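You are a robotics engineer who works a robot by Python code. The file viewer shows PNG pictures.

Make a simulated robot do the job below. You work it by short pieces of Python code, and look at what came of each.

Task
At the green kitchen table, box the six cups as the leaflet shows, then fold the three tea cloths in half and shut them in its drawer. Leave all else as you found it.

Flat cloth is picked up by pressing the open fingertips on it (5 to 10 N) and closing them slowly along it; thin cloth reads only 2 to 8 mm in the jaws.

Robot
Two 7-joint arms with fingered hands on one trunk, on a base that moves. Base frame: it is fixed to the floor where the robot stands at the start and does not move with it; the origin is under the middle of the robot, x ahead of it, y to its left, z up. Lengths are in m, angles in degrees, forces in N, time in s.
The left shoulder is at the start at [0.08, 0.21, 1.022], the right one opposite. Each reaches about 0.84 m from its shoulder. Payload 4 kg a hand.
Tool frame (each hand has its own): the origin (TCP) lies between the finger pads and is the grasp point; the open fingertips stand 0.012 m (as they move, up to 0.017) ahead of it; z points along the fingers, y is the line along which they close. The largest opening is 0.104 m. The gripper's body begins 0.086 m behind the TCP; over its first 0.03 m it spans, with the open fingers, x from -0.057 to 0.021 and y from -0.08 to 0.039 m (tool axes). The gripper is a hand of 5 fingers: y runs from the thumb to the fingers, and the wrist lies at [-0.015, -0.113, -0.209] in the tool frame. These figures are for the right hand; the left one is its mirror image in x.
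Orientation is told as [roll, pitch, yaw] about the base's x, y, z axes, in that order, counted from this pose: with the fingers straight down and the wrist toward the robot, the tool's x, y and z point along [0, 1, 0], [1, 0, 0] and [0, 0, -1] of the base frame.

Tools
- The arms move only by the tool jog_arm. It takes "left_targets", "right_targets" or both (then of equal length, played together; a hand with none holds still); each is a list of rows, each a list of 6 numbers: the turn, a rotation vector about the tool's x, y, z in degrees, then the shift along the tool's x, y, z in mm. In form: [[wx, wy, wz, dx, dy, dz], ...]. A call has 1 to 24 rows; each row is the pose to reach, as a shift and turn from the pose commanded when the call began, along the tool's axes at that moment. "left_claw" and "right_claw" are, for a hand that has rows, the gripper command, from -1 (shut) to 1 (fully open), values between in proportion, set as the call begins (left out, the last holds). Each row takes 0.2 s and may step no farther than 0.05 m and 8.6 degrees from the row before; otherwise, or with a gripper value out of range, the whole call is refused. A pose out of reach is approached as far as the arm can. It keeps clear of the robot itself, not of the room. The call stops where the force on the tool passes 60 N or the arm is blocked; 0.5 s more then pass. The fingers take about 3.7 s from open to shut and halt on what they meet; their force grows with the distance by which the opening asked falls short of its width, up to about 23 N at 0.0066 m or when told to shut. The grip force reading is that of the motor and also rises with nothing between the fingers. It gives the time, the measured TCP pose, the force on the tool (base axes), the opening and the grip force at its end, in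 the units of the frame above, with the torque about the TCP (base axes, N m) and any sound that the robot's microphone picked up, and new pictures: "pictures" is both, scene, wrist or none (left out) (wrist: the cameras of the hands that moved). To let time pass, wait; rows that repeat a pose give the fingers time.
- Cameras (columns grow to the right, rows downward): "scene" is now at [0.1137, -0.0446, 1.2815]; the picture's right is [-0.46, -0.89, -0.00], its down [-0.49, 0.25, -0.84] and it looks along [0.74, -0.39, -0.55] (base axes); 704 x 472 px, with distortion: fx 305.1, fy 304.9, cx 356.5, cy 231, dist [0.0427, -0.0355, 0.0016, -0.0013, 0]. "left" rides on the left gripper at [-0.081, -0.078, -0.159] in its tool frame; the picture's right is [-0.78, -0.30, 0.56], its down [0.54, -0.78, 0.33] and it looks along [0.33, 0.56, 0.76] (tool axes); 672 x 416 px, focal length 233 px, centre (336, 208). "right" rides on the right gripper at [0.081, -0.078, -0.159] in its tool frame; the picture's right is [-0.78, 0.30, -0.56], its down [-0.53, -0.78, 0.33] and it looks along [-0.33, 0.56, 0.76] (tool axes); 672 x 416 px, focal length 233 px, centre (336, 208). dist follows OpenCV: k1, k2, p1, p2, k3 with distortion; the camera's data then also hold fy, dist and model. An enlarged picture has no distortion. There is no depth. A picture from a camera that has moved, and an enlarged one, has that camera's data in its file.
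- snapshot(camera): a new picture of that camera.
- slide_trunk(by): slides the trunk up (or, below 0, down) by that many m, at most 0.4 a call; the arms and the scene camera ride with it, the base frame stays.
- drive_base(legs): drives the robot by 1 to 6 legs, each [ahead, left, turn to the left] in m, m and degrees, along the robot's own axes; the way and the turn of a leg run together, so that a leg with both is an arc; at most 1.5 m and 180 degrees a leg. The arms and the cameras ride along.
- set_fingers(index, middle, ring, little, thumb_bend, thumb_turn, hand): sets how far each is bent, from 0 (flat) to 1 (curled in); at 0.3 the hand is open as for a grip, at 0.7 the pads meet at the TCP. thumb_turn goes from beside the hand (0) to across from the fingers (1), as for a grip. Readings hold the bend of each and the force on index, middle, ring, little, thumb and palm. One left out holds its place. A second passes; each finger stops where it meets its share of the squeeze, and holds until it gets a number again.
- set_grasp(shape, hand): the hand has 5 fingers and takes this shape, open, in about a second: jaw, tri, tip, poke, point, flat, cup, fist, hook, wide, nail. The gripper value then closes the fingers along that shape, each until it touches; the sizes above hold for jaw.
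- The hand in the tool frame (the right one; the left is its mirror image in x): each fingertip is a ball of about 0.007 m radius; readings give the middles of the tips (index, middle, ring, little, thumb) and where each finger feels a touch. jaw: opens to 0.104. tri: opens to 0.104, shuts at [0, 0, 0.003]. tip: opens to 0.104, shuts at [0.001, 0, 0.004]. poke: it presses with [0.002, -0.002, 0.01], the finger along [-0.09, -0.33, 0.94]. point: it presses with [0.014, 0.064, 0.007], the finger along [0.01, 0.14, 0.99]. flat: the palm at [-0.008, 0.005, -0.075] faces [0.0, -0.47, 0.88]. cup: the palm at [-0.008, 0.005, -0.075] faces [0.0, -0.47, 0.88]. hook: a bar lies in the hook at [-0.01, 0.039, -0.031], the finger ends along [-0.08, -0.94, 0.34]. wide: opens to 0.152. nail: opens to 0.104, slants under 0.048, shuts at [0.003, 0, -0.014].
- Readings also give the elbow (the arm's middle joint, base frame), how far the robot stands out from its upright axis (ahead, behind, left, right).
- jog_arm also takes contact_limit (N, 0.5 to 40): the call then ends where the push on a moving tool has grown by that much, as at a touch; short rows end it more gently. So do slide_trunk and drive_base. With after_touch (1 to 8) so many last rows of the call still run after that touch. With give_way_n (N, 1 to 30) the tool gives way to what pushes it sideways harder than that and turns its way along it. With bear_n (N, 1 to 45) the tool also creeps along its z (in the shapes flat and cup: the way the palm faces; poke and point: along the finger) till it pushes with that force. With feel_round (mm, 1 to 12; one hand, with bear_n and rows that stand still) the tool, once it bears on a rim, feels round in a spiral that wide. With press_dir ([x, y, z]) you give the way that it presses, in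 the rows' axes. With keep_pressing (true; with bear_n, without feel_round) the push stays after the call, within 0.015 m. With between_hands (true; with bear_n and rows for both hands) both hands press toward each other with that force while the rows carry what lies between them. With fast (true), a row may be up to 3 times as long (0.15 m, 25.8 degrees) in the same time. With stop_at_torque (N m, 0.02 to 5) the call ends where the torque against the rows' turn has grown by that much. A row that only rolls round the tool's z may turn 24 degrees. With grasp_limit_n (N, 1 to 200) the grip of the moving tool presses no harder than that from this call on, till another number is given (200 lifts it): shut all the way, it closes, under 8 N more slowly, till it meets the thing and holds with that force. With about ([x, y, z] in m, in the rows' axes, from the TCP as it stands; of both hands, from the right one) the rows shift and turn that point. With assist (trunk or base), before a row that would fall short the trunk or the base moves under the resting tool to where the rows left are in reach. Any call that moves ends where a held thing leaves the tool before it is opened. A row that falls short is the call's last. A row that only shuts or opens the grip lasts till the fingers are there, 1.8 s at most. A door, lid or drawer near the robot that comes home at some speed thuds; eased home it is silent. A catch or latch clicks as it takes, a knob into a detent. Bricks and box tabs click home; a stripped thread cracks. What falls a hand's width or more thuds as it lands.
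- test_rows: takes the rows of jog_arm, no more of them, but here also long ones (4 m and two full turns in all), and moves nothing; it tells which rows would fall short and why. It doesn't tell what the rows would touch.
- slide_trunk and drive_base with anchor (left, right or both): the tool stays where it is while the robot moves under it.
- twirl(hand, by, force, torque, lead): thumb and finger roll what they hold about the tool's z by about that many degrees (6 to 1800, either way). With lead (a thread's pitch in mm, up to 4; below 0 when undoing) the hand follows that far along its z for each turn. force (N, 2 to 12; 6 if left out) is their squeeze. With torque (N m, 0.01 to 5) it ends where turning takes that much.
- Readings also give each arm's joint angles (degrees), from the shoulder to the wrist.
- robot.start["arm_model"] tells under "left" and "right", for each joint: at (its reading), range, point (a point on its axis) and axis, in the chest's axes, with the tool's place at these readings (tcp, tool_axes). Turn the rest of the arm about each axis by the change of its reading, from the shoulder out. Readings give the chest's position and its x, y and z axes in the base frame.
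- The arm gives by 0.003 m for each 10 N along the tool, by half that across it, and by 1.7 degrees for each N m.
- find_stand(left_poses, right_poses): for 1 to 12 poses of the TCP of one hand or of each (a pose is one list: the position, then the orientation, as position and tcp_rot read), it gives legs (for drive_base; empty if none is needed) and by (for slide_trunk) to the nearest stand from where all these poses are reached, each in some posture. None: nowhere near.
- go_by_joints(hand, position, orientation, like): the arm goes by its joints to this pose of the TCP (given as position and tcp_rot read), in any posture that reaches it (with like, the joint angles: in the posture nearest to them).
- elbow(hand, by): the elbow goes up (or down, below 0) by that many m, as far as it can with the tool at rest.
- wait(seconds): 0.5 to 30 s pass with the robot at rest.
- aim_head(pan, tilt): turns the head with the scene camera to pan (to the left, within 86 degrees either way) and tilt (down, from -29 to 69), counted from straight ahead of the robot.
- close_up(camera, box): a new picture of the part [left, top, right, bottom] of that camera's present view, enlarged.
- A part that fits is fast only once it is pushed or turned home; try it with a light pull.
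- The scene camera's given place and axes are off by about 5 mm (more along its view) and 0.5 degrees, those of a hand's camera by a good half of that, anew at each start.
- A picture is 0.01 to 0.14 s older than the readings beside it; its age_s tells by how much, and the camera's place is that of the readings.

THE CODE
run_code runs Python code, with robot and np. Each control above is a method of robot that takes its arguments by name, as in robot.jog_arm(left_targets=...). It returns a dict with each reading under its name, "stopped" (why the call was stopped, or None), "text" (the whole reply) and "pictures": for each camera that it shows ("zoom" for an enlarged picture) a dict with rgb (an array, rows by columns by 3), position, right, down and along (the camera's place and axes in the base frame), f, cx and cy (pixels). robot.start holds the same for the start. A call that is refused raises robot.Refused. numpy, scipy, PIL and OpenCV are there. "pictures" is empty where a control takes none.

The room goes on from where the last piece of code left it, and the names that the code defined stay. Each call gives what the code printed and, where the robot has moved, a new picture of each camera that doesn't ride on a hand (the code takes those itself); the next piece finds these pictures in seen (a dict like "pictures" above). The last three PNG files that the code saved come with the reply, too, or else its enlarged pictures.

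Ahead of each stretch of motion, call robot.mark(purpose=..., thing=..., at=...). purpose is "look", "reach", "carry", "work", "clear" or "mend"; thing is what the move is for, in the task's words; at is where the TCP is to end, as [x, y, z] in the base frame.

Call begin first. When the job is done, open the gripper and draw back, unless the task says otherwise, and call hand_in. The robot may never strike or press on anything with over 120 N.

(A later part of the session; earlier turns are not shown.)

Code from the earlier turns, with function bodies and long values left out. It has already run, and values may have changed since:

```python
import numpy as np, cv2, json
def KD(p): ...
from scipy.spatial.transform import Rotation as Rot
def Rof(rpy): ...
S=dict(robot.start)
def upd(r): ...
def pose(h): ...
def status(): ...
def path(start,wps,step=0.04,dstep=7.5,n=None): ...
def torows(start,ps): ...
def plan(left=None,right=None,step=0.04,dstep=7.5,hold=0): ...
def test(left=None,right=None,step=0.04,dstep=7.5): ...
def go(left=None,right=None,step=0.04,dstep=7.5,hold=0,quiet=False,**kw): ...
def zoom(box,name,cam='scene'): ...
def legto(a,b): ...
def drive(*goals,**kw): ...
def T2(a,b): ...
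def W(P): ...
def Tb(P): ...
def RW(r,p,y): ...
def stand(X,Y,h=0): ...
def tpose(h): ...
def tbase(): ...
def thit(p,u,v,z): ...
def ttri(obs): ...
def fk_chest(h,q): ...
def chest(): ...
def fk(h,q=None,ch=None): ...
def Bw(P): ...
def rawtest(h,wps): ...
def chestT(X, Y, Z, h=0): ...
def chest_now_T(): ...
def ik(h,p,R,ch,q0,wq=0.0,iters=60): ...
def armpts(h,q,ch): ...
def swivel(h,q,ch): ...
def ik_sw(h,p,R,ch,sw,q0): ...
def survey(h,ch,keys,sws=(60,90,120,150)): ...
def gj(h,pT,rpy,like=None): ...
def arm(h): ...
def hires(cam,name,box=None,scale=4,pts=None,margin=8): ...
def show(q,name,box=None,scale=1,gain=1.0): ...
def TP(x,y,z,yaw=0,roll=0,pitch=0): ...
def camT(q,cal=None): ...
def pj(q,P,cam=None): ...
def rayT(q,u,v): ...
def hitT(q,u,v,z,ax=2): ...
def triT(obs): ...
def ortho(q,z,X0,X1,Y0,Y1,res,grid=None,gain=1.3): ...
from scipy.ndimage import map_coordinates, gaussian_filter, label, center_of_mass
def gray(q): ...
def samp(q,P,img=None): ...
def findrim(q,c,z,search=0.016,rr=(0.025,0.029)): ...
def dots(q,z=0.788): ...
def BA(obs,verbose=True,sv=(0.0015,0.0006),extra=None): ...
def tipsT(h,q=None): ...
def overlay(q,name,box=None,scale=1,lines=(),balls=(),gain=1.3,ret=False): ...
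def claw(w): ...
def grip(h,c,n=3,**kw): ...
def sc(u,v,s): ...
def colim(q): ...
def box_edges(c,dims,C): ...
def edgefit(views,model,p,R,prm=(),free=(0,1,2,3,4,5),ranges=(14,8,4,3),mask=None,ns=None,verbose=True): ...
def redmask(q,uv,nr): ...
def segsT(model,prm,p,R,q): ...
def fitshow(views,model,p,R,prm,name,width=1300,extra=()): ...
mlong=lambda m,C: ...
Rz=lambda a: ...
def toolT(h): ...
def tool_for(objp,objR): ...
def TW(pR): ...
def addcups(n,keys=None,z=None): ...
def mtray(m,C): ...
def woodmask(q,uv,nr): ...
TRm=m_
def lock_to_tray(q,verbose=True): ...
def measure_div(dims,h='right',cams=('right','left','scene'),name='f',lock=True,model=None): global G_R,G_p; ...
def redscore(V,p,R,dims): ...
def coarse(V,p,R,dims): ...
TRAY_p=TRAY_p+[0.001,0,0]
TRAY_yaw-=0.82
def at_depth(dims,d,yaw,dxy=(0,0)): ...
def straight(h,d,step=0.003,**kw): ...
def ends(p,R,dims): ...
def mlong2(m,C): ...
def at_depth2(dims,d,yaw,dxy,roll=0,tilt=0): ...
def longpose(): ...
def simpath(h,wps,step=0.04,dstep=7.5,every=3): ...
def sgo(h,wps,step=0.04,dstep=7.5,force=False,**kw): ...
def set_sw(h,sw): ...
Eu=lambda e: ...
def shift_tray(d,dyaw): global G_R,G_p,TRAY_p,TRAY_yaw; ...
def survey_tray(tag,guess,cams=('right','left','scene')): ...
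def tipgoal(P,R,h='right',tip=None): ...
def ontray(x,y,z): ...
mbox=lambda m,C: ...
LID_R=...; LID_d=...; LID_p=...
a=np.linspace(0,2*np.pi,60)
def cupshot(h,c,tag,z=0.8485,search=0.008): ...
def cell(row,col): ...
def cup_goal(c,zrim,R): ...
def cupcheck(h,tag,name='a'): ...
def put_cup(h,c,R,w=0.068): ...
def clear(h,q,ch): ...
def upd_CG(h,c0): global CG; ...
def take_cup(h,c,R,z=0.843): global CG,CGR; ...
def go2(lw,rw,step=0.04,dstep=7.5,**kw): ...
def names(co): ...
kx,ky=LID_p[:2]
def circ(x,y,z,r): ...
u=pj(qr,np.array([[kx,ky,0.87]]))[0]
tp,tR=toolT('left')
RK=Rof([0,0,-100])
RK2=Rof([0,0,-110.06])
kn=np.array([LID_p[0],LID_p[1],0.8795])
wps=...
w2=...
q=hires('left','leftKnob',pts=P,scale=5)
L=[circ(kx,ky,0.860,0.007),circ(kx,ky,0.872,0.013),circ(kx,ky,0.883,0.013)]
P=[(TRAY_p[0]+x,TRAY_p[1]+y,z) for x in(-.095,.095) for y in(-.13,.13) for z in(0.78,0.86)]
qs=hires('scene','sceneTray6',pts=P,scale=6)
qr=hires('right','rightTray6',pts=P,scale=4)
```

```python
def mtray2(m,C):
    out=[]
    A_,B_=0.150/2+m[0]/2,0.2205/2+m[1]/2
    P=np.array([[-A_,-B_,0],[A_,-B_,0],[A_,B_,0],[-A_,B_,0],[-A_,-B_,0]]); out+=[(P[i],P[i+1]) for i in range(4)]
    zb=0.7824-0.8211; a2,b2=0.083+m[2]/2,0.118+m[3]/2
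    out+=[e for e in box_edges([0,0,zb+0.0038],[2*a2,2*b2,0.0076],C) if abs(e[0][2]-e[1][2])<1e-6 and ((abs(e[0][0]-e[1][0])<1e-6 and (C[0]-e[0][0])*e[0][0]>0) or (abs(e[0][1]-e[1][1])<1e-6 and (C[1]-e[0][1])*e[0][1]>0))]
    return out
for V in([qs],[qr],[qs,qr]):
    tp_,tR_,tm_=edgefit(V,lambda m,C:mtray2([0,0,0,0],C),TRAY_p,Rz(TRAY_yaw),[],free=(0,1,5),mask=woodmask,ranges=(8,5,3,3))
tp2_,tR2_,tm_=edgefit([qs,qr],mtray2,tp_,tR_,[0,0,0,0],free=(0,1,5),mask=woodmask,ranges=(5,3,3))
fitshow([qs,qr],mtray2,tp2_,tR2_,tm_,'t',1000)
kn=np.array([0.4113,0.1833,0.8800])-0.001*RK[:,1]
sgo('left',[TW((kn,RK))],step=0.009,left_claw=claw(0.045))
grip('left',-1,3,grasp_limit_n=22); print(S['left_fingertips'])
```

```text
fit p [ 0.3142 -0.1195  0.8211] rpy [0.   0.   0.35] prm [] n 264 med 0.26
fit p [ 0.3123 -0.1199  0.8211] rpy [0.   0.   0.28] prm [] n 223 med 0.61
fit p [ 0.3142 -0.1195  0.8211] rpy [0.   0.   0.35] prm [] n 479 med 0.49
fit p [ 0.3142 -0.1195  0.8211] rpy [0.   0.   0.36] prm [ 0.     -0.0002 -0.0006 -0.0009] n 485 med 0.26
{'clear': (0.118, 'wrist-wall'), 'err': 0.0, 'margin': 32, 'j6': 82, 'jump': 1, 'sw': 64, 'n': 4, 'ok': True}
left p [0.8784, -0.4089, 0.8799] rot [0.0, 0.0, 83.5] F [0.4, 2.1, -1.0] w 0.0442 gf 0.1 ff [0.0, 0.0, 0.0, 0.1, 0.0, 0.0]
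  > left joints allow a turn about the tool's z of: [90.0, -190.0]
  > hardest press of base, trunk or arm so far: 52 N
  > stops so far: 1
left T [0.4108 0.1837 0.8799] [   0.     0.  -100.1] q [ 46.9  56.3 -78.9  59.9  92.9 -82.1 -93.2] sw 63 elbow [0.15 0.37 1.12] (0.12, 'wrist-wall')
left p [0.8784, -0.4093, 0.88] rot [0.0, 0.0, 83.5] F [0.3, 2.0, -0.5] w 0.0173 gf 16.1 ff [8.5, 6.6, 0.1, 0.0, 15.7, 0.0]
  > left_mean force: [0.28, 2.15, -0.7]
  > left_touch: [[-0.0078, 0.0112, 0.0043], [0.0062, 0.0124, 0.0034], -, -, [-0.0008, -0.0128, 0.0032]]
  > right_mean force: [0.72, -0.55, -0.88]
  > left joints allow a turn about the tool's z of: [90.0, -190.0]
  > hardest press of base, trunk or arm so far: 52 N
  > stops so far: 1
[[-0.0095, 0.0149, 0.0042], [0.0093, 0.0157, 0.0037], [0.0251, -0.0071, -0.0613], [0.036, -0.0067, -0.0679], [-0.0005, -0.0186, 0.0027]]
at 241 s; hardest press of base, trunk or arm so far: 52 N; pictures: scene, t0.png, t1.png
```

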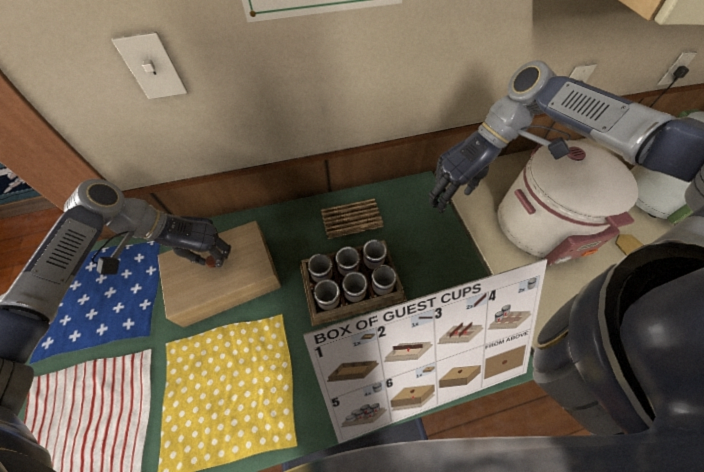

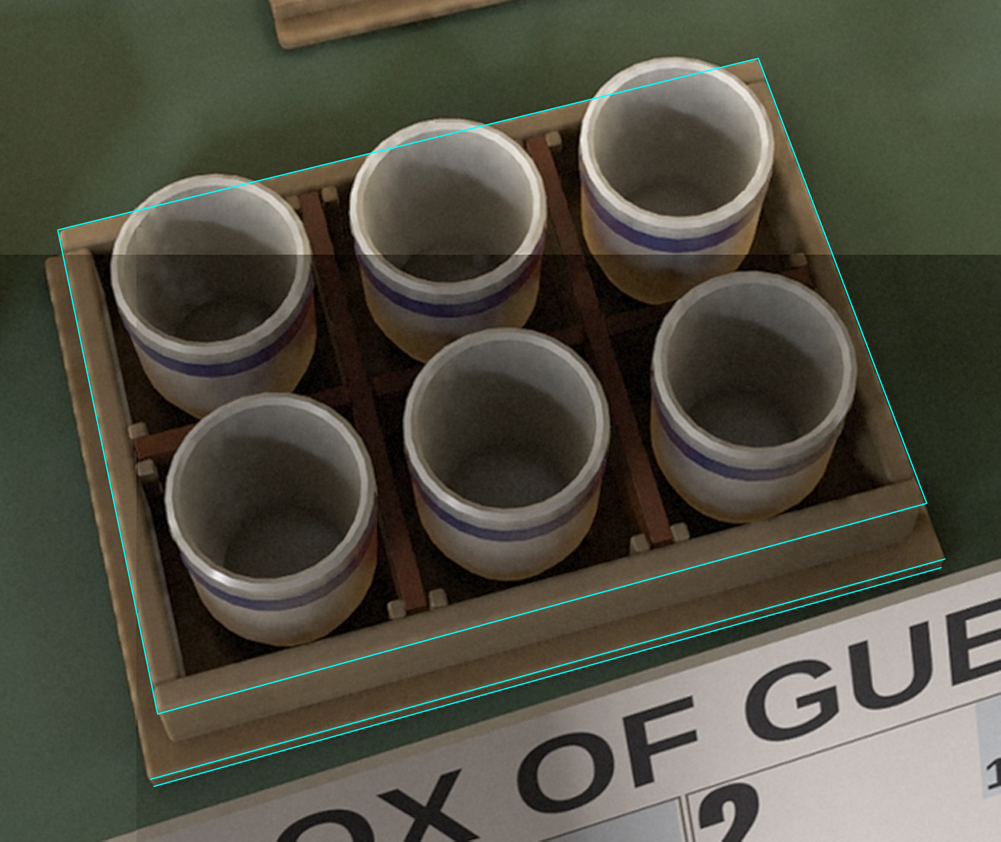

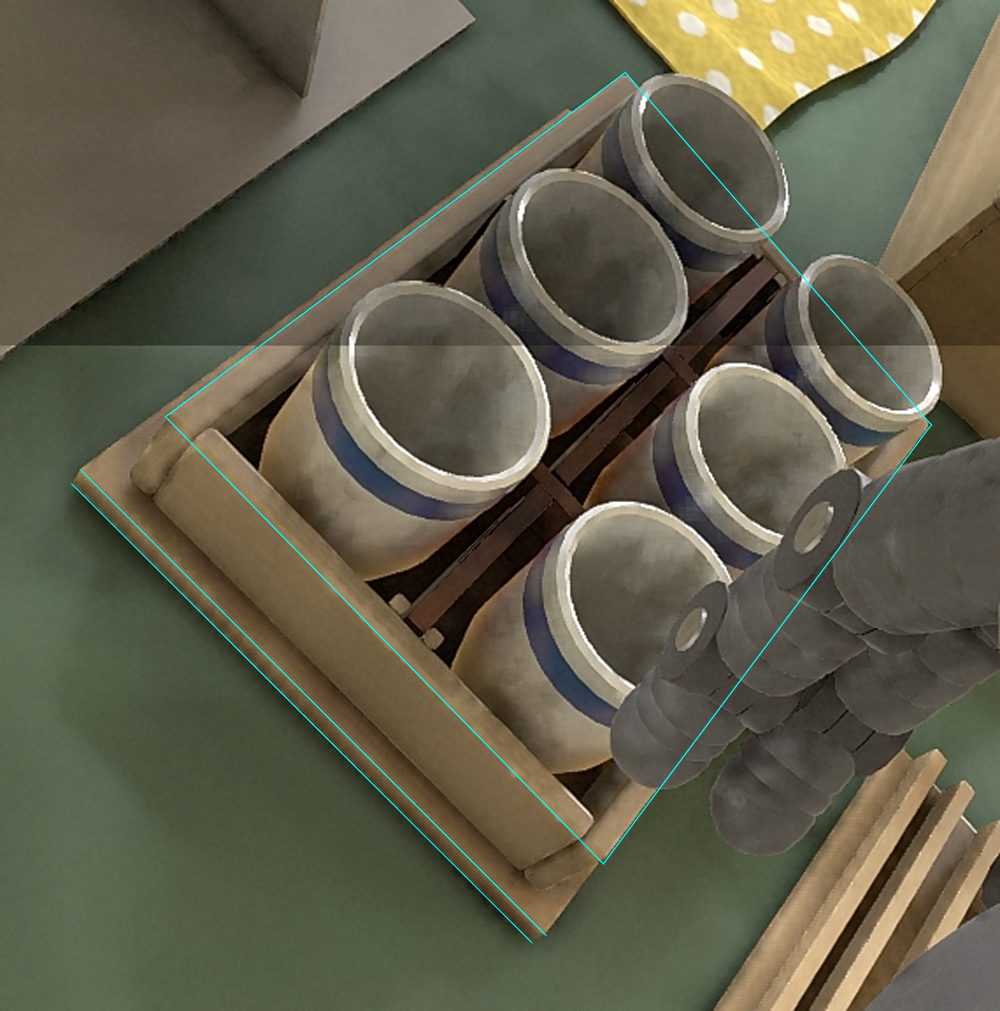

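```python
tp,tR=toolT('left')
G_p=tR.T@(np.array([0.4113,0.1833,LID_p[2]])-tp); G_R=tR.T@LID_R
def lid_goal(x,y,zb,yaw):
    Rl=Rz(yaw); Rt=Rl@G_R.T; return TW((np.array([x,y,zb+LID_d[2]/2])-Rt@G_p,Rt))
robot.mark(purpose="carry",thing="lid",at=list(W([TRAY_p[0],TRAY_p[1],0.888])))
sgo('left',[TW((tp+[0,0,0.03],tR))],step=0.01)
print(S['left_fingertips'])
wl=[lid_goal(0.405,0.175,0.865,10),lid_goal(0.385,0.12,0.885,8),lid_goal(TRAY_p[0]+0.005,TRAY_p[1]+0.015,0.882,1),lid_goal(TRAY_p[0],TRAY_p[1],0.866,TRAY_yaw)]
print(simpath('left',wl,0.025,7.5,3))
qs=hires('scene','sceneLid2',pts=[(LID_p[0]+x,LID_p[1]+y,z) for x in(-.11,.11) for y in(-.14,.14) for z in(0.8,0.9)],scale=5)
tp,tR=toolT('left'); lp,lR,_=edgefit([qs],lambda m,C:mbox(LID_d,C),tp+tR@G_p,tR@G_R,[],mask=woodmask); print(tp+tR@G_p)
fitshow([qs],lambda m,C:mbox(LID_d,C),lp,lR,[],'t',900)
```

```text
{'clear': (0.119, 'wrist-wall'), 'err': 0.0, 'margin': 31, 'j6': 83, 'jump': 1, 'sw': 63, 'n': 3, 'ok': True}
left p [0.8786, -0.4091, 0.9104] rot [0.0, 0.1, 83.5] F [0.6, 0.2, -2.5] w 0.0168 gf 22.0 ff [12.4, 10.0, 0.0, 0.0, 20.8, 0.0]
  > left_touch: [[-0.0053, 0.0112, 0.0043], [0.0069, 0.0124, 0.0029], -, -, [-0.0003, -0.0139, 0.0031]]
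  > left joints allow a turn about the tool's z of: [100.0, -180.0]
  > hardest press of base, trunk or arm so far: 52 N
  > stops so far: 1
left T [0.4106 0.184  0.9104] [   0.     0.1 -100.1] q [ 48.2  59.1 -79.   63.9  94.7 -83.8 -89.6] sw 64 elbow [0.16 0.38 1.13] (0.12, 'wrist-wall')
[[-0.0083, 0.0156, 0.0041], [0.0093, 0.0149, 0.0024], [0.0263, -0.0057, -0.0657], [0.0367, -0.0062, -0.0693], [-0.0005, -0.0186, 0.0027]]
2 [0.398 0.157 0.969] [   0.    0. -101.] [ 48.  63. -77.  74.  97. -87. -80.] e0.000 sw63 (0.13, 'wrist-wall')
5 [0.375 0.089 0.982] [   0.    0. -103.] [ 43.  62. -78.  82.  95. -83. -70.] e0.000 sw63 (0.148, 'wrist-wall')
8 [0.354 0.017 0.981] [   0.    0. -106.] [ 35.  62. -79.  85.  93. -78. -61.] e0.000 sw63 (0.165, 'wrist-wall')
11 [ 0.334 -0.054  0.98 ] [   0.    0. -108.] [ 24.  62. -80.  85.  90. -74. -54.] e0.000 sw63 (0.127, 'cam-leaf')
14 [ 0.314 -0.119  0.964] [   0.    0. -110.] [ 13.  61. -80.  80.  88. -69. -51.] e0.000 sw64 (0.094, 'cam-leaf')
{'clear': (0.094, 'cam-leaf'), 'err': 0.0, 'margin': 28, 'j6': 69, 'jump': 4, 'sw': 64, 'n': 15, 'ok': True}
fit p [0.4126 0.1844 0.8511] rpy [-0.24 -0.16  9.87] prm [] n 428 med 0.20
[0.4111 0.1832 0.8511]
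at 242 s; hardest press of base, trunk or arm so far: 52 N; pictures: scene, t0.png
```

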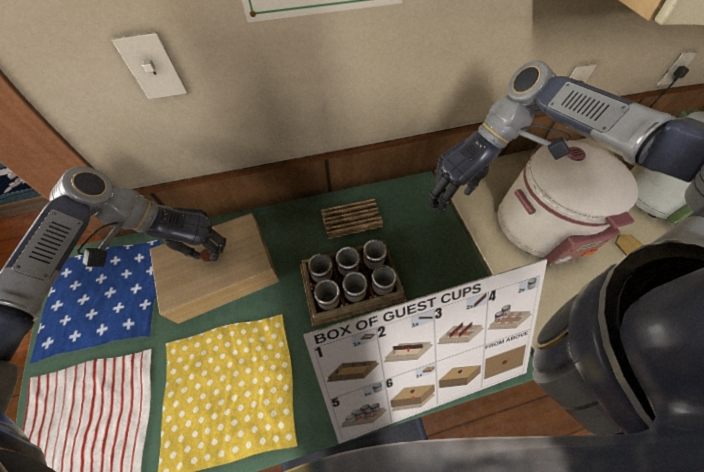

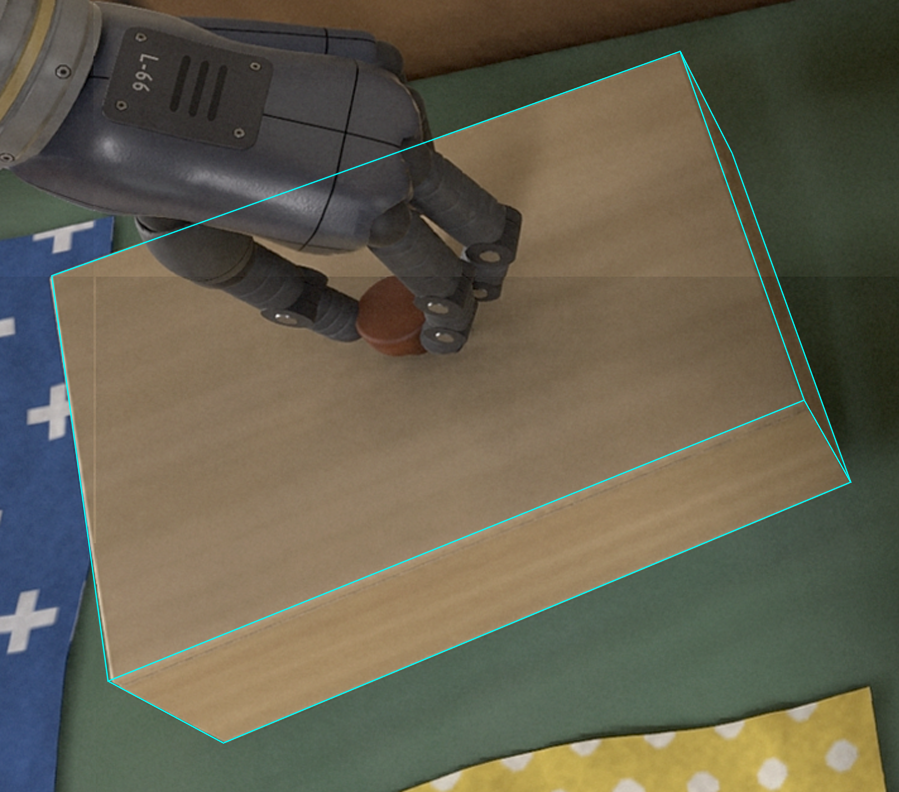

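```python
G_p=tR.T@(lp-tp); G_R=tR.T@Rz(Rot.from_matrix(lR).as_euler('xyz',degrees=True)[2])
wl=[lid_goal(0.407,0.177,0.865,9.5),lid_goal(0.385,0.12,0.885,8),lid_goal(TRAY_p[0]+0.005,TRAY_p[1]+0.015,0.882,1),lid_goal(TRAY_p[0],TRAY_p[1],0.864,TRAY_yaw)]
sgo('left',wl,0.025,7.5)
def lidcheck(tag,cams=('scene','right','left')):
    tp,tR=toolT('left'); p_=tp+tR@G_p; R_=tR@G_R
    P=[(p_[0]+x,p_[1]+y,z) for x in(-.095,.095) for y in(-.13,.13) for z in(0.78,p_[2]+0.045)]
    V=[hires(c_,c_+tag,pts=P,scale={'scene':5,'right':3,'left':3}[c_]) for c_ in cams]
    print('pred',p_,Rot.from_matrix(R_).as_euler('xyz',degrees=True))
    for q in V: edgefit([q],lambda m,C:mbox(LID_d,C),p_,R_,[],mask=woodmask)
    lp,lR,_=edgefit(V,lambda m,C:mbox(LID_d,C),p_,R_,[],mask=woodmask)
    fitshow(V,lambda m,C:mbox(LID_d,C),lp,lR,[],'t',900)
    return lp,lR,V
lp,lR,V=lidcheck('L3')
```

```text
{'clear': (0.091, 'cam-leaf'), 'err': 0.0, 'margin': 28, 'j6': 68, 'jump': 4, 'sw': 64, 'n': 15, 'ok': True}
left p [0.9581, -0.0997, 0.9606] rot [0.2, 0.2, 74.2] F [-1.2, -0.7, -1.4] w 0.0158 gf 22.1 ff [12.6, 8.9, 0.0, 0.0, 22.0, 0.0]
  > left_touch: [[-0.0079, 0.0114, 0.0042], [0.0061, 0.0125, 0.0038], -, -, [-0.0005, -0.0139, 0.0039]]
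  > left joints allow a turn about the tool's z of: [130.0, -130.0]
  > hardest press of base, trunk or arm so far: 52 N
  > stops so far: 1
left T [ 0.3121 -0.1199  0.9606] [   0.2    0.2 -109.4] q [ 14.   60.5 -80.6  81.7  86.3 -68.1 -49.4] sw 63 elbow [0.25 0.26 1.14] (0.088, 'cam-leaf')
pred [ 0.3143 -0.1198  0.9013] [ 0.0258 -0.2221  0.5731]
fit p [ 0.3123 -0.1195  0.9015] rpy [ 0.53 -0.72 -1.14] prm [] n 312 med 0.23
fit p [ 0.3138 -0.115   0.8979] rpy [2.2  0.98 0.2 ] prm [] n 194 med 0.29
fit p [ 0.3129 -0.1192  0.9013] rpy [ 0.49 -0.35 -1.17] prm [] n 134 med 0.12
fit p [ 0.3126 -0.1195  0.9013] rpy [ 0.41 -0.54 -1.34] prm [] n 631 med 0.42
at 246 s; hardest press of base, trunk or arm so far: 52 N; pictures: scene, t0.png, t1.png, t2.png
```

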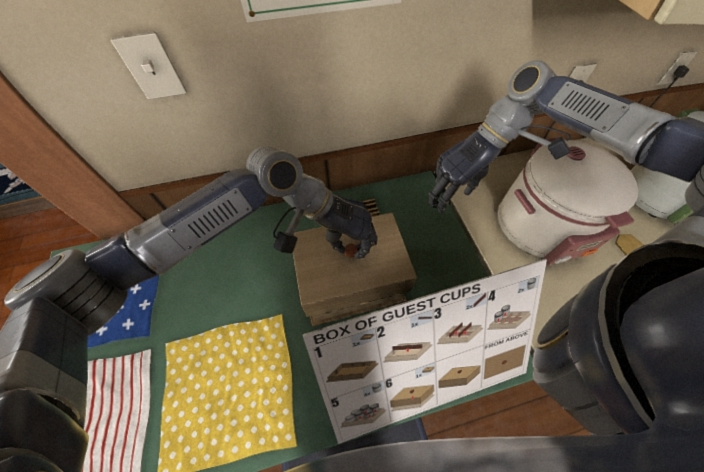

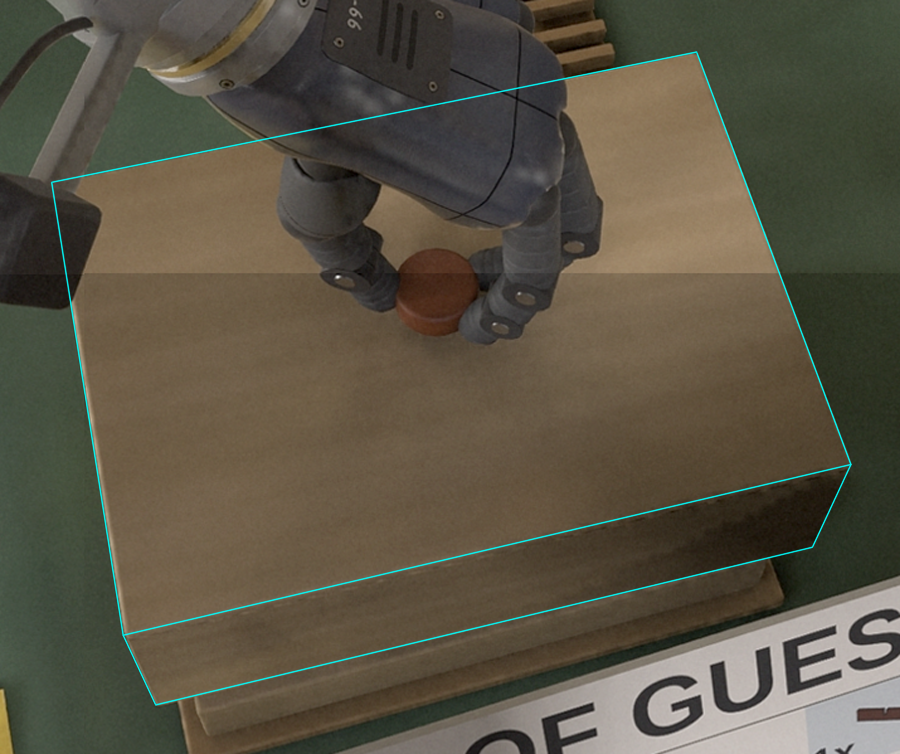

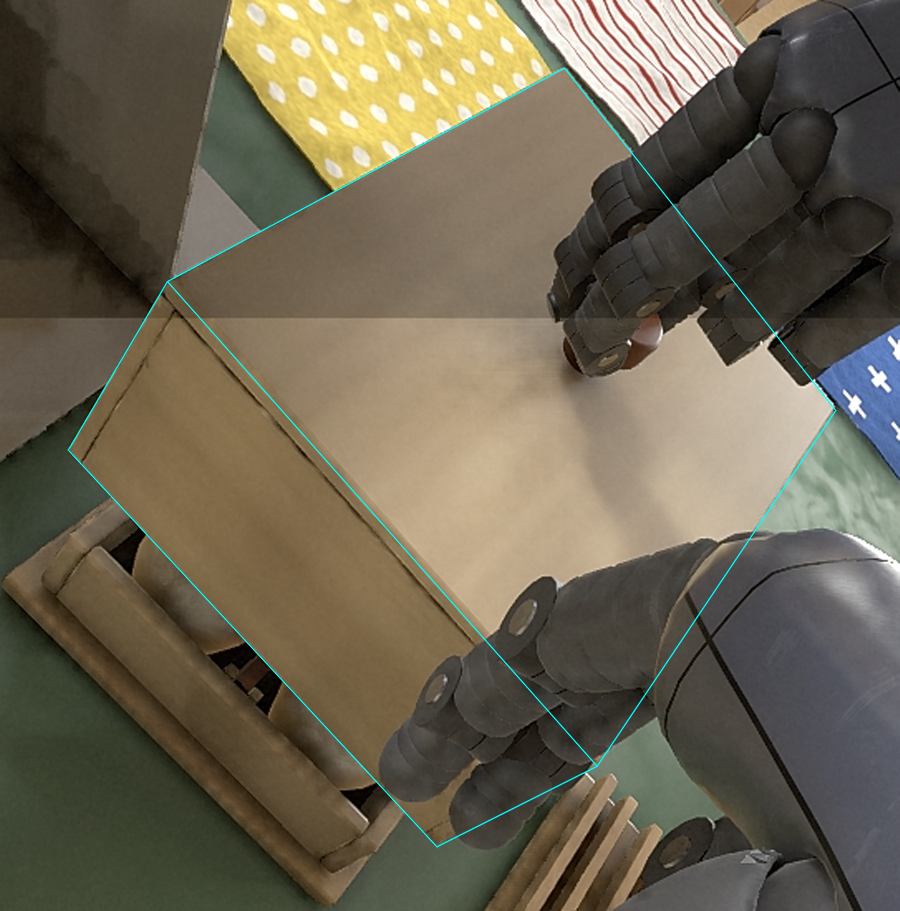

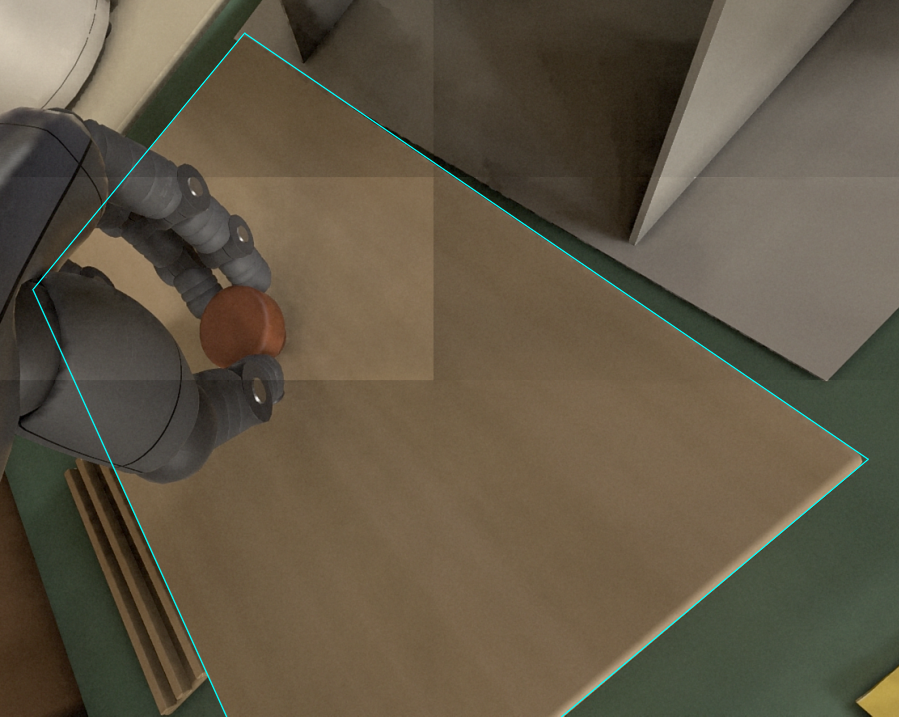

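```python
tp,tR=toolT('left')
G_p=tR.T@(np.array([0.3126,-0.1194,0.9014])-tp); G_R=tR.T@Eu([0.45,-0.5,-1.17])
TRAY_p=np.array([0.3142,-0.1195,0.8211])
sgo('left',[lid_goal(TRAY_p[0],TRAY_p[1],0.858,TRAY_yaw),lid_goal(TRAY_p[0],TRAY_p[1],0.828,TRAY_yaw)],step=0.008)
lp,lR,V=lidcheck('L4',('scene','left'))
```

```text
{'clear': (0.072, 'cam-leaf'), 'err': 0.0, 'margin': 48, 'j6': 65, 'jump': 1, 'sw': 63, 'n': 5, 'ok': True}
left p [0.9558, -0.1005, 0.9261] rot [-0.3, -0.4, 75.2] F [-0.3, -0.1, -1.9] w 0.0166 gf 22.3 ff [15.6, 12.1, 0.0, 0.0, 22.2, 0.0]
  > left_touch: [[-0.0058, 0.012, 0.0043], [0.0078, 0.012, 0.0036], -, -, [-0.0004, -0.0149, 0.003]]
  > left joints allow a turn about the tool's z of: [130.0, -140.0]
  > hardest press of base, trunk or arm so far: 52 N
  > stops so far: 1
left T [ 0.3144 -0.1193  0.9261] [  -0.3   -0.4 -108.4] q [ 14.1  56.6 -81.8  78.2  84.7 -65.6 -52.8] sw 62 elbow [0.24 0.26 1.12] (0.073, 'cam-leaf')
pred [ 0.3143 -0.1192  0.8669] [ 0.0361  0.1623 -0.1697]
fit p [ 0.314  -0.1187  0.8688] rpy [ 0.73 -0.56  4.53] prm [] n 308 med 0.26
fit p [ 0.3157 -0.1181  0.871 ] rpy [2.92 1.73 3.89] prm [] n 120 med 0.20
fit p [ 0.3152 -0.1192  0.8666] rpy [-0.46 -0.51  4.27] prm [] n 420 med 0.32
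at 247 s; hardest press of base, trunk or arm so far: 52 N; pictures: scene, t0.png, t1.png
```

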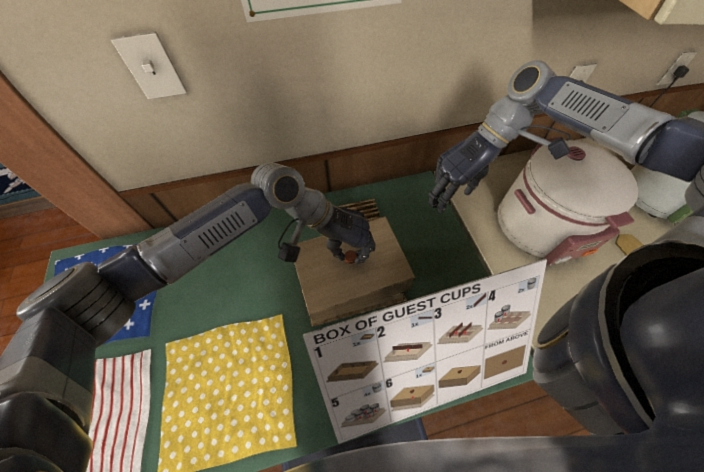

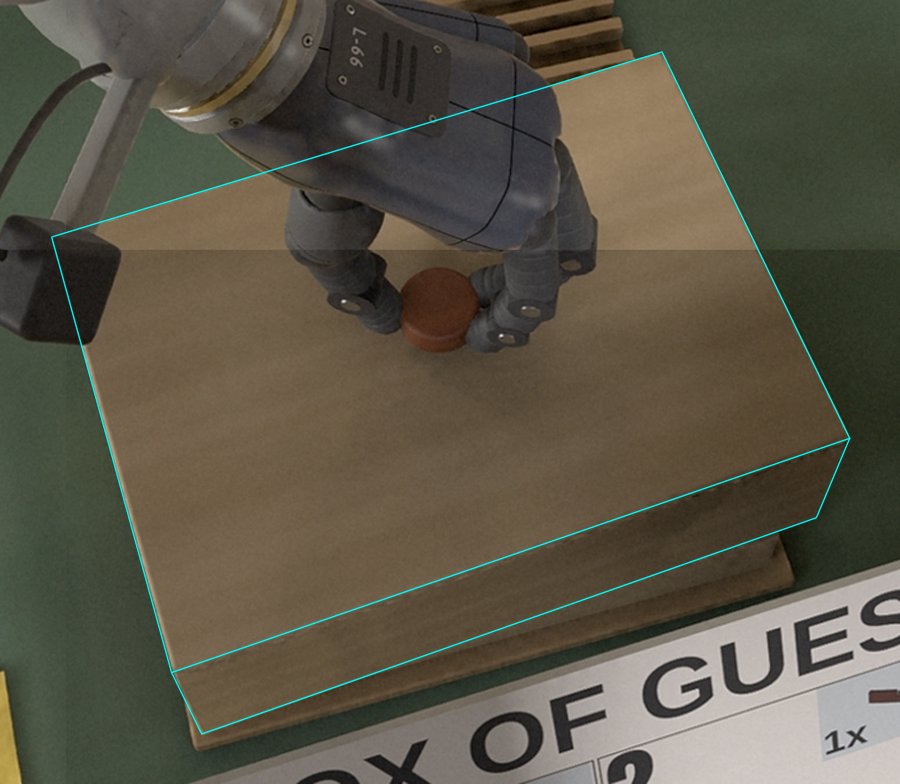

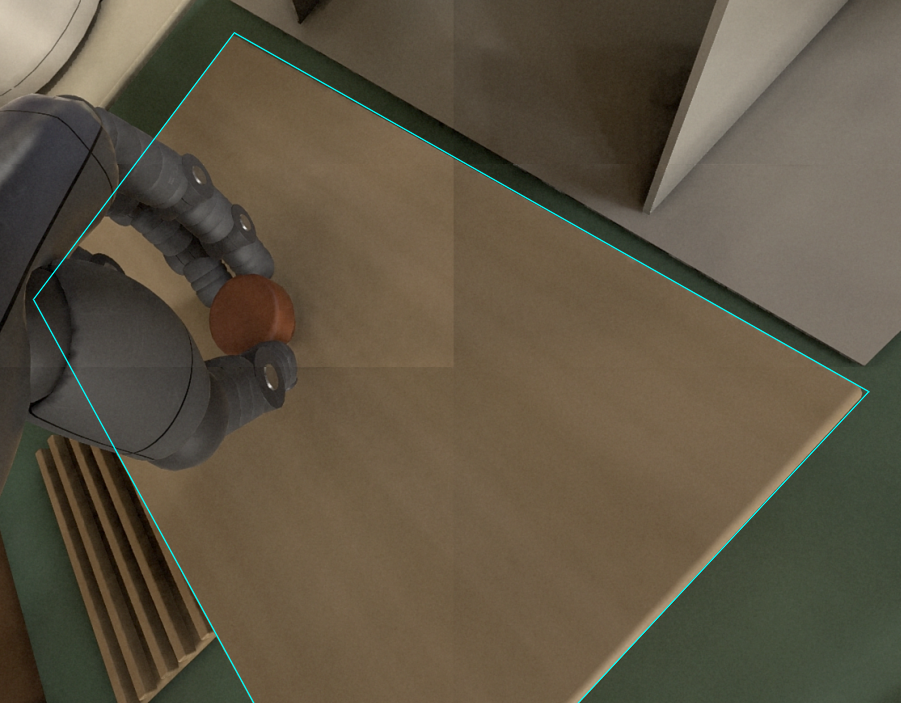

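```python
def lidyaw(p_,R_,tag='x'):
    P=[(p_[0]+x,p_[1]+y,z) for x in(-.095,.095) for y in(-.13,.13) for z in(0.78,p_[2]+0.045)]
    q=hires('scene','scene'+tag,pts=P,scale=3)
    return edgefit([q],lambda m,C:mbox(LID_d,C),p_,R_,[],mask=woodmask,ranges=(20,14,8,4,3,2))
import time
for i in range(3):
    l2,R2,_=lidyaw(lp,lR); time.sleep(0.3)
print(S['left_fingertips'])
```

```text
fit p [ 0.3142 -0.1184  0.8692] rpy [ 0.48 -0.45  4.67] prm [] n 315 med 0.20
fit p [ 0.3143 -0.1184  0.869 ] rpy [ 0.38 -0.47  4.66] prm [] n 304 med 0.24
fit p [ 0.3142 -0.1184  0.8692] rpy [ 0.5  -0.45  4.67] prm [] n 315 med 0.23
[[-0.0076, 0.0142, 0.0047], [0.0094, 0.0154, 0.0046], [0.0263, -0.0057, -0.0657], [0.0367, -0.0062, -0.0693], [-0.0016, -0.0194, 0.0032]]
at 247 s; hardest press of base, trunk or arm so far: 52 N; pictures: 1176_zoom.png, 1178_zoom.png, 1180_zoom.png
```

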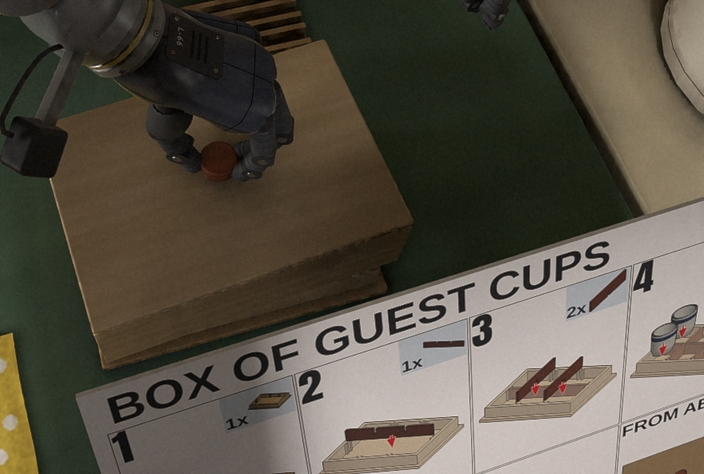

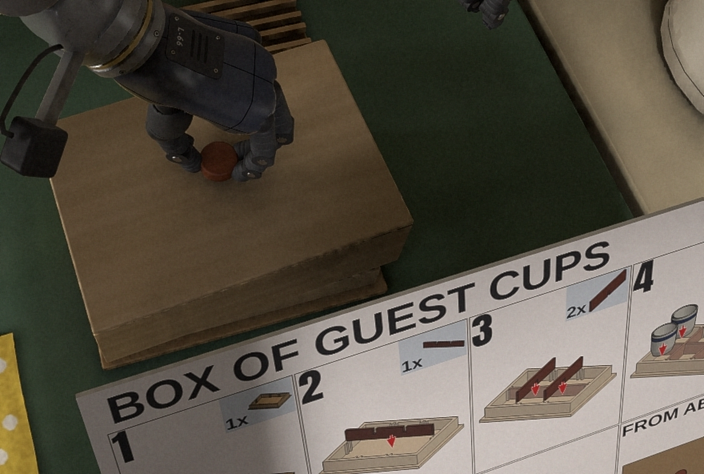

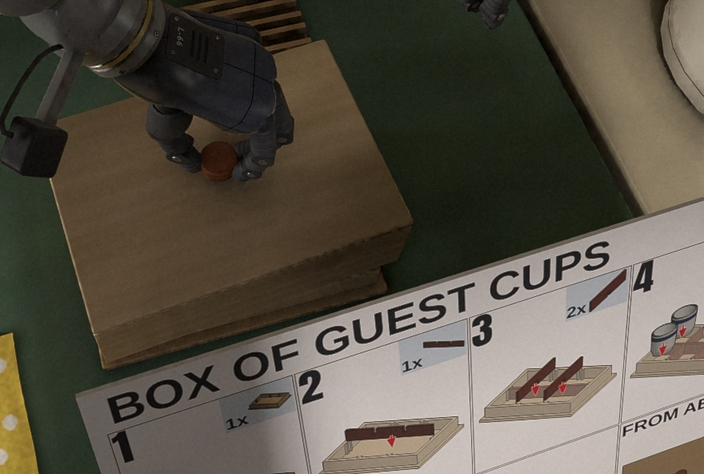

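```python
tp,tR=toolT('left')
G_p=tR.T@(np.array([0.3147,-0.1189,0.8672])-tp); G_R=tR.T@Eu([0.0,-0.3,4.5])
sgo('left',[lid_goal(TRAY_p[0],TRAY_p[1],0.8255,TRAY_yaw)],step=0.002,dstep=1.0,hold=1)
print(S['left_fingertips'])
lp,lR,V=lidcheck('L5',('scene','left'))
```

```text
{'clear': (0.075, 'cam-leaf'), 'err': 0.0, 'margin': 48, 'j6': 66, 'jump': 1, 'sw': 62, 'n': 5, 'ok': True}
left p [0.9564, -0.099, 0.9229] rot [-0.5, -0.7, 71.2] F [-0.3, -0.7, -1.6] w 0.0151 gf 21.6 ff [12.2, 9.9, 0.0, 0.0, 21.3, 0.1]
  > left_touch: [[-0.0075, 0.011, 0.004], [0.0067, 0.0116, 0.004], -, -, [0.0003, -0.0139, 0.0033]]
  > left joints allow a turn about the tool's z of: [120.0, -150.0]
  > hardest press of base, trunk or arm so far: 52 N
  > stops so far: 1
left T [ 0.3137 -0.1207  0.9229] [  -0.5   -0.7 -112.4] q [ 12.4  56.7 -80.9  75.4  87.1 -67.4 -58.1] sw 62 elbow [0.24 0.25 1.12] (0.079, 'cam-leaf')
[[-0.0098, 0.0141, 0.0043], [0.0091, 0.0152, 0.0045], [0.0263, -0.0057, -0.0657], [0.0367, -0.0062, -0.0693], [-0.0005, -0.0178, 0.0027]]
pred [ 0.3137 -0.1206  0.864 ] [-0.1987  0.0008  0.4986]
fit p [ 0.3121 -0.1194  0.865 ] rpy [-8.33  1.28 -2.27] prm [] n 177 med 0.74
fit p [ 0.3133 -0.1202  0.8637] rpy [ 1.39  0.72 -5.81] prm [] n 115 med 0.35
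fit p [ 0.3132 -0.1205  0.8609] rpy [-2.88 -0.28 -0.17] prm [] n 188 med 0.50
at 248 s; hardest press of base, trunk or arm so far: 52 N; pictures: scene, t0.png, t1.png
```

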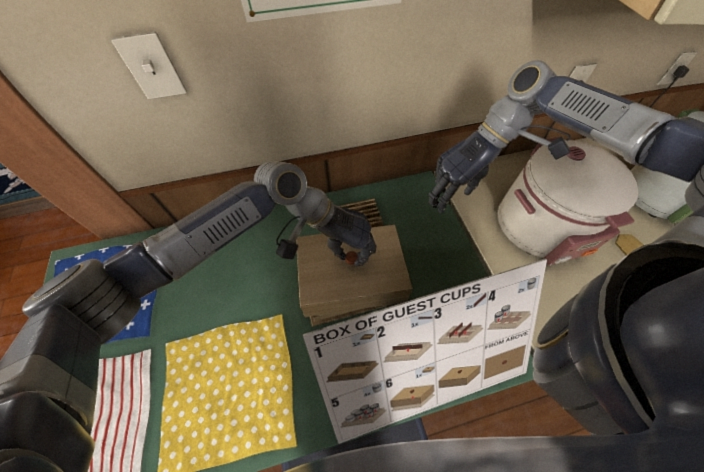

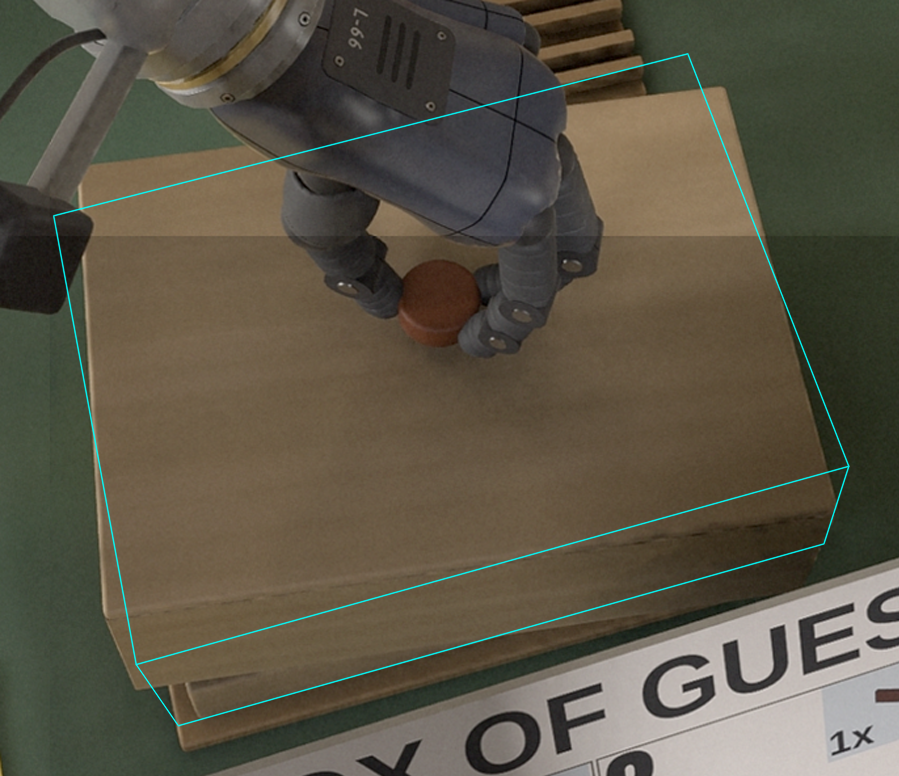

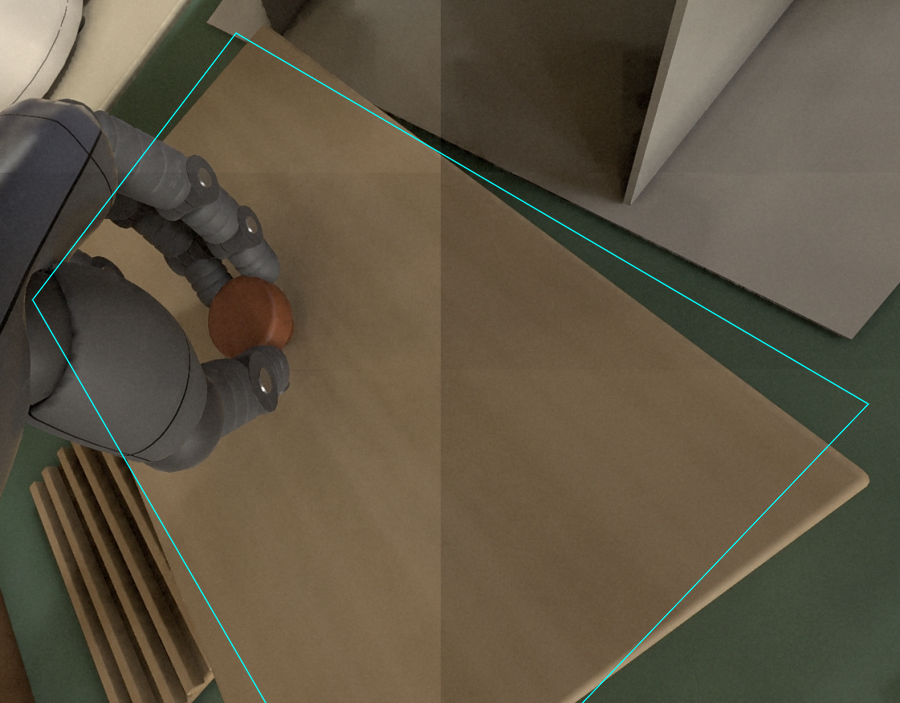

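```python
def lidyaw2(tag='x',z=None,verbose=True):
    tp,tR=toolT('left'); p_=tp+tR@G_p
    P=[(p_[0]+x,p_[1]+y,zz) for x in(-.1,.1) for y in(-.135,.135) for zz in(0.78,p_[2]+0.045)]
    q=hires('scene','scene'+tag,pts=P,scale=3); best=None
    ch_=np.sum([np.hypot(*np.gradient(c_))**2 for c_ in colim(q)],0)**0.5
    sc=[]
    for yw in np.arange(-12,12.1,0.5):
        L=segsT(lambda m,C:mbox(LID_d,C),[],p_,Rz(yw),q); pts=np.concatenate([np.linspace(l[0],l[-1],30) for l in L]); uv=pj(q,pts)
        sc.append((np.minimum(map_coordinates(cv2.GaussianBlur(ch_,(0,0),1.5),[uv[:,1],uv[:,0]],order=1),0.08).mean(),yw))
    yw=max(sc)[1]
    l,Rr,_=edgefit([q],lambda m,C:mbox(LID_d,C),p_,Rz(yw),[],mask=woodmask,ranges=(6,4,3,2),verbose=verbose); return l,Rr,q
l2,R2,q=lidyaw2()
for i in range(4):
    r=upd(robot.wait(seconds=0.7)); print(r.get('time'),r['left_fingertips'][0],r['left_fingertips'][1],r['left_fingertips'][4],r['left_finger_forces'] if 'left_finger_forces' in r else '')
    l2,R2,q=lidyaw2()
fitshow([q],lambda m,C:mbox(LID_d,C),l2,R2,[],'t',800)
```

```text
fit p [ 0.3127 -0.1198  0.8643] rpy [ 0.79  0.68 -6.36] prm [] n 311 med 0.01
249.1 [-0.0078, 0.0152, 0.0041] [0.0101, 0.0152, 0.0041] [0.0001, -0.0192, 0.0034] 
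fit p [ 0.3139 -0.1202  0.8643] rpy [-0.14  0.14 -2.12] prm [] n 319 med 0.04
249.8 [-0.0078, 0.0152, 0.0041] [0.0101, 0.0152, 0.0041] [0.0001, -0.0192, 0.0034] 
fit p [ 0.3139 -0.1202  0.8643] rpy [-0.09  0.25 -2.12] prm [] n 327 med 0.03
250.5 [-0.0078, 0.0152, 0.0041] [0.0101, 0.0152, 0.0041] [0.0001, -0.0192, 0.0034] 
fit p [ 0.3139 -0.1202  0.8642] rpy [-0.05  0.2  -2.13] prm [] n 322 med 0.04
251.2 [-0.0101, 0.0141, 0.0034] [0.0101, 0.0152, 0.0041] [0.0001, -0.0192, 0.0034] 
fit p [ 0.3132 -0.12    0.8644] rpy [ 0.06  0.48 -5.98] prm [] n 322 med 0.03
at 251 s; hardest press of base, trunk or arm so far: 52 N; pictures: scene, t0.png
```

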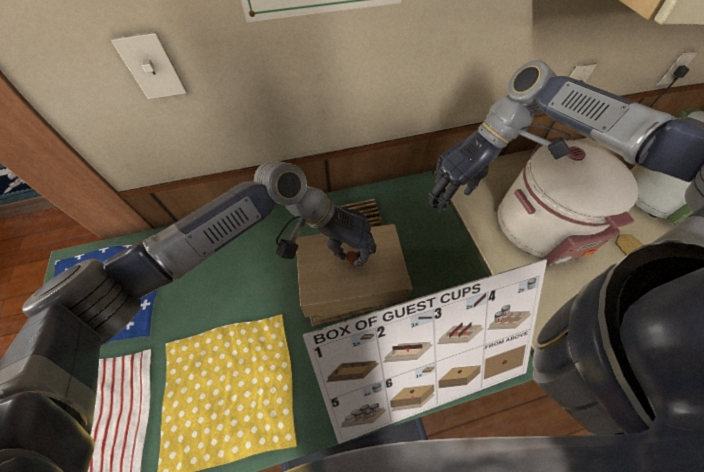

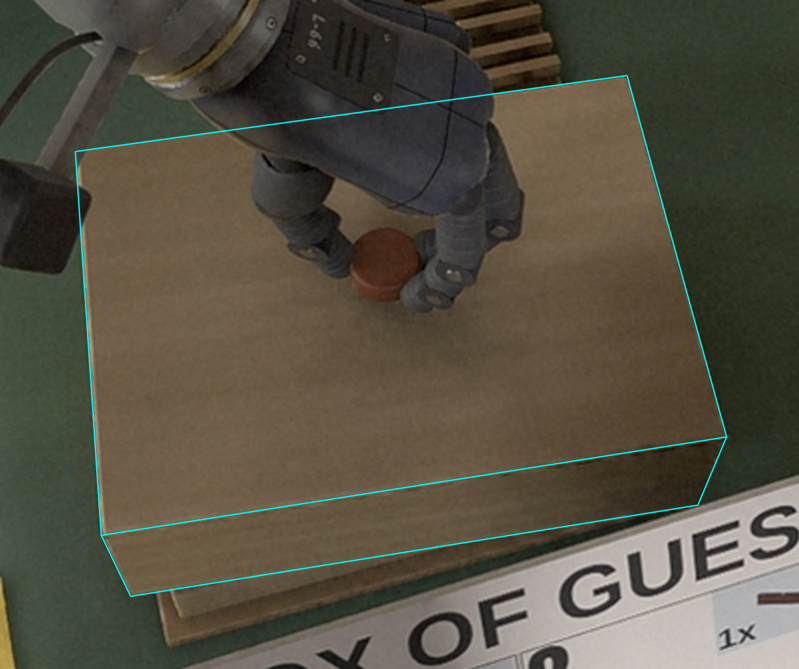

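```python
r=grip('left',-1,4,grasp_limit_n=10); print(r['left_fingertips'])
l2,R2,q=lidyaw2()
for i in range(2):
    r=upd(robot.wait(seconds=0.7)); print(r.get('time'),r['left_fingertips'][0],r['left_fingertips'][1],r['left_fingertips'][4])
    l2,R2,q=lidyaw2()
fitshow([q],lambda m,C:mbox(LID_d,C),l2,R2,[],'t',800)
```

```text
left p [0.9562, -0.0993, 0.9227] rot [-0.6, -0.6, 71.3] F [-0.2, -0.8, -1.6] w 0.017 gf 9.8 ff [8.7, 5.7, 0.1, 0.0, 11.0, 0.0]
  > left_mean force: [-0.24, -0.8, -1.63]
  > left_touch: [[-0.0065, 0.0111, 0.0038], [0.0061, 0.0123, 0.0037], -, -, [0.0005, -0.0137, 0.0034]]
  > right_mean force: [0.61, -0.54, -0.83]
  > left joints allow a turn about the tool's z of: [120.0, -150.0]
  > hardest press of base, trunk or arm so far: 52 N
  > stops so far: 1
[[-0.0088, 0.0146, 0.0041], [0.0082, 0.0156, 0.0039], [0.0263, -0.0057, -0.0657], [0.0367, -0.0062, -0.0693], [0.0002, -0.0196, 0.0026]]
fit p [ 0.3126 -0.1196  0.8641] rpy [ 0.02  1.17 -5.03] prm [] n 331 med 0.06
252.9 [-0.0097, 0.0153, 0.0049] [0.0082, 0.0156, 0.0039] [0.0002, -0.0196, 0.0026]
fit p [ 0.3136 -0.1196  0.8638] rpy [ 0.16  0.02 -4.15] prm [] n 325 med 0.18
253.6 [-0.0097, 0.0153, 0.0049] [0.0082, 0.0156, 0.0039] [0.0002, -0.0196, 0.0026]
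fit p [ 0.3136 -0.1197  0.8636] rpy [-0.07  0.09 -4.2 ] prm [] n 325 med 0.03
at 254 s; hardest press of base, trunk or arm so far: 52 N; pictures: scene, t0.png
```

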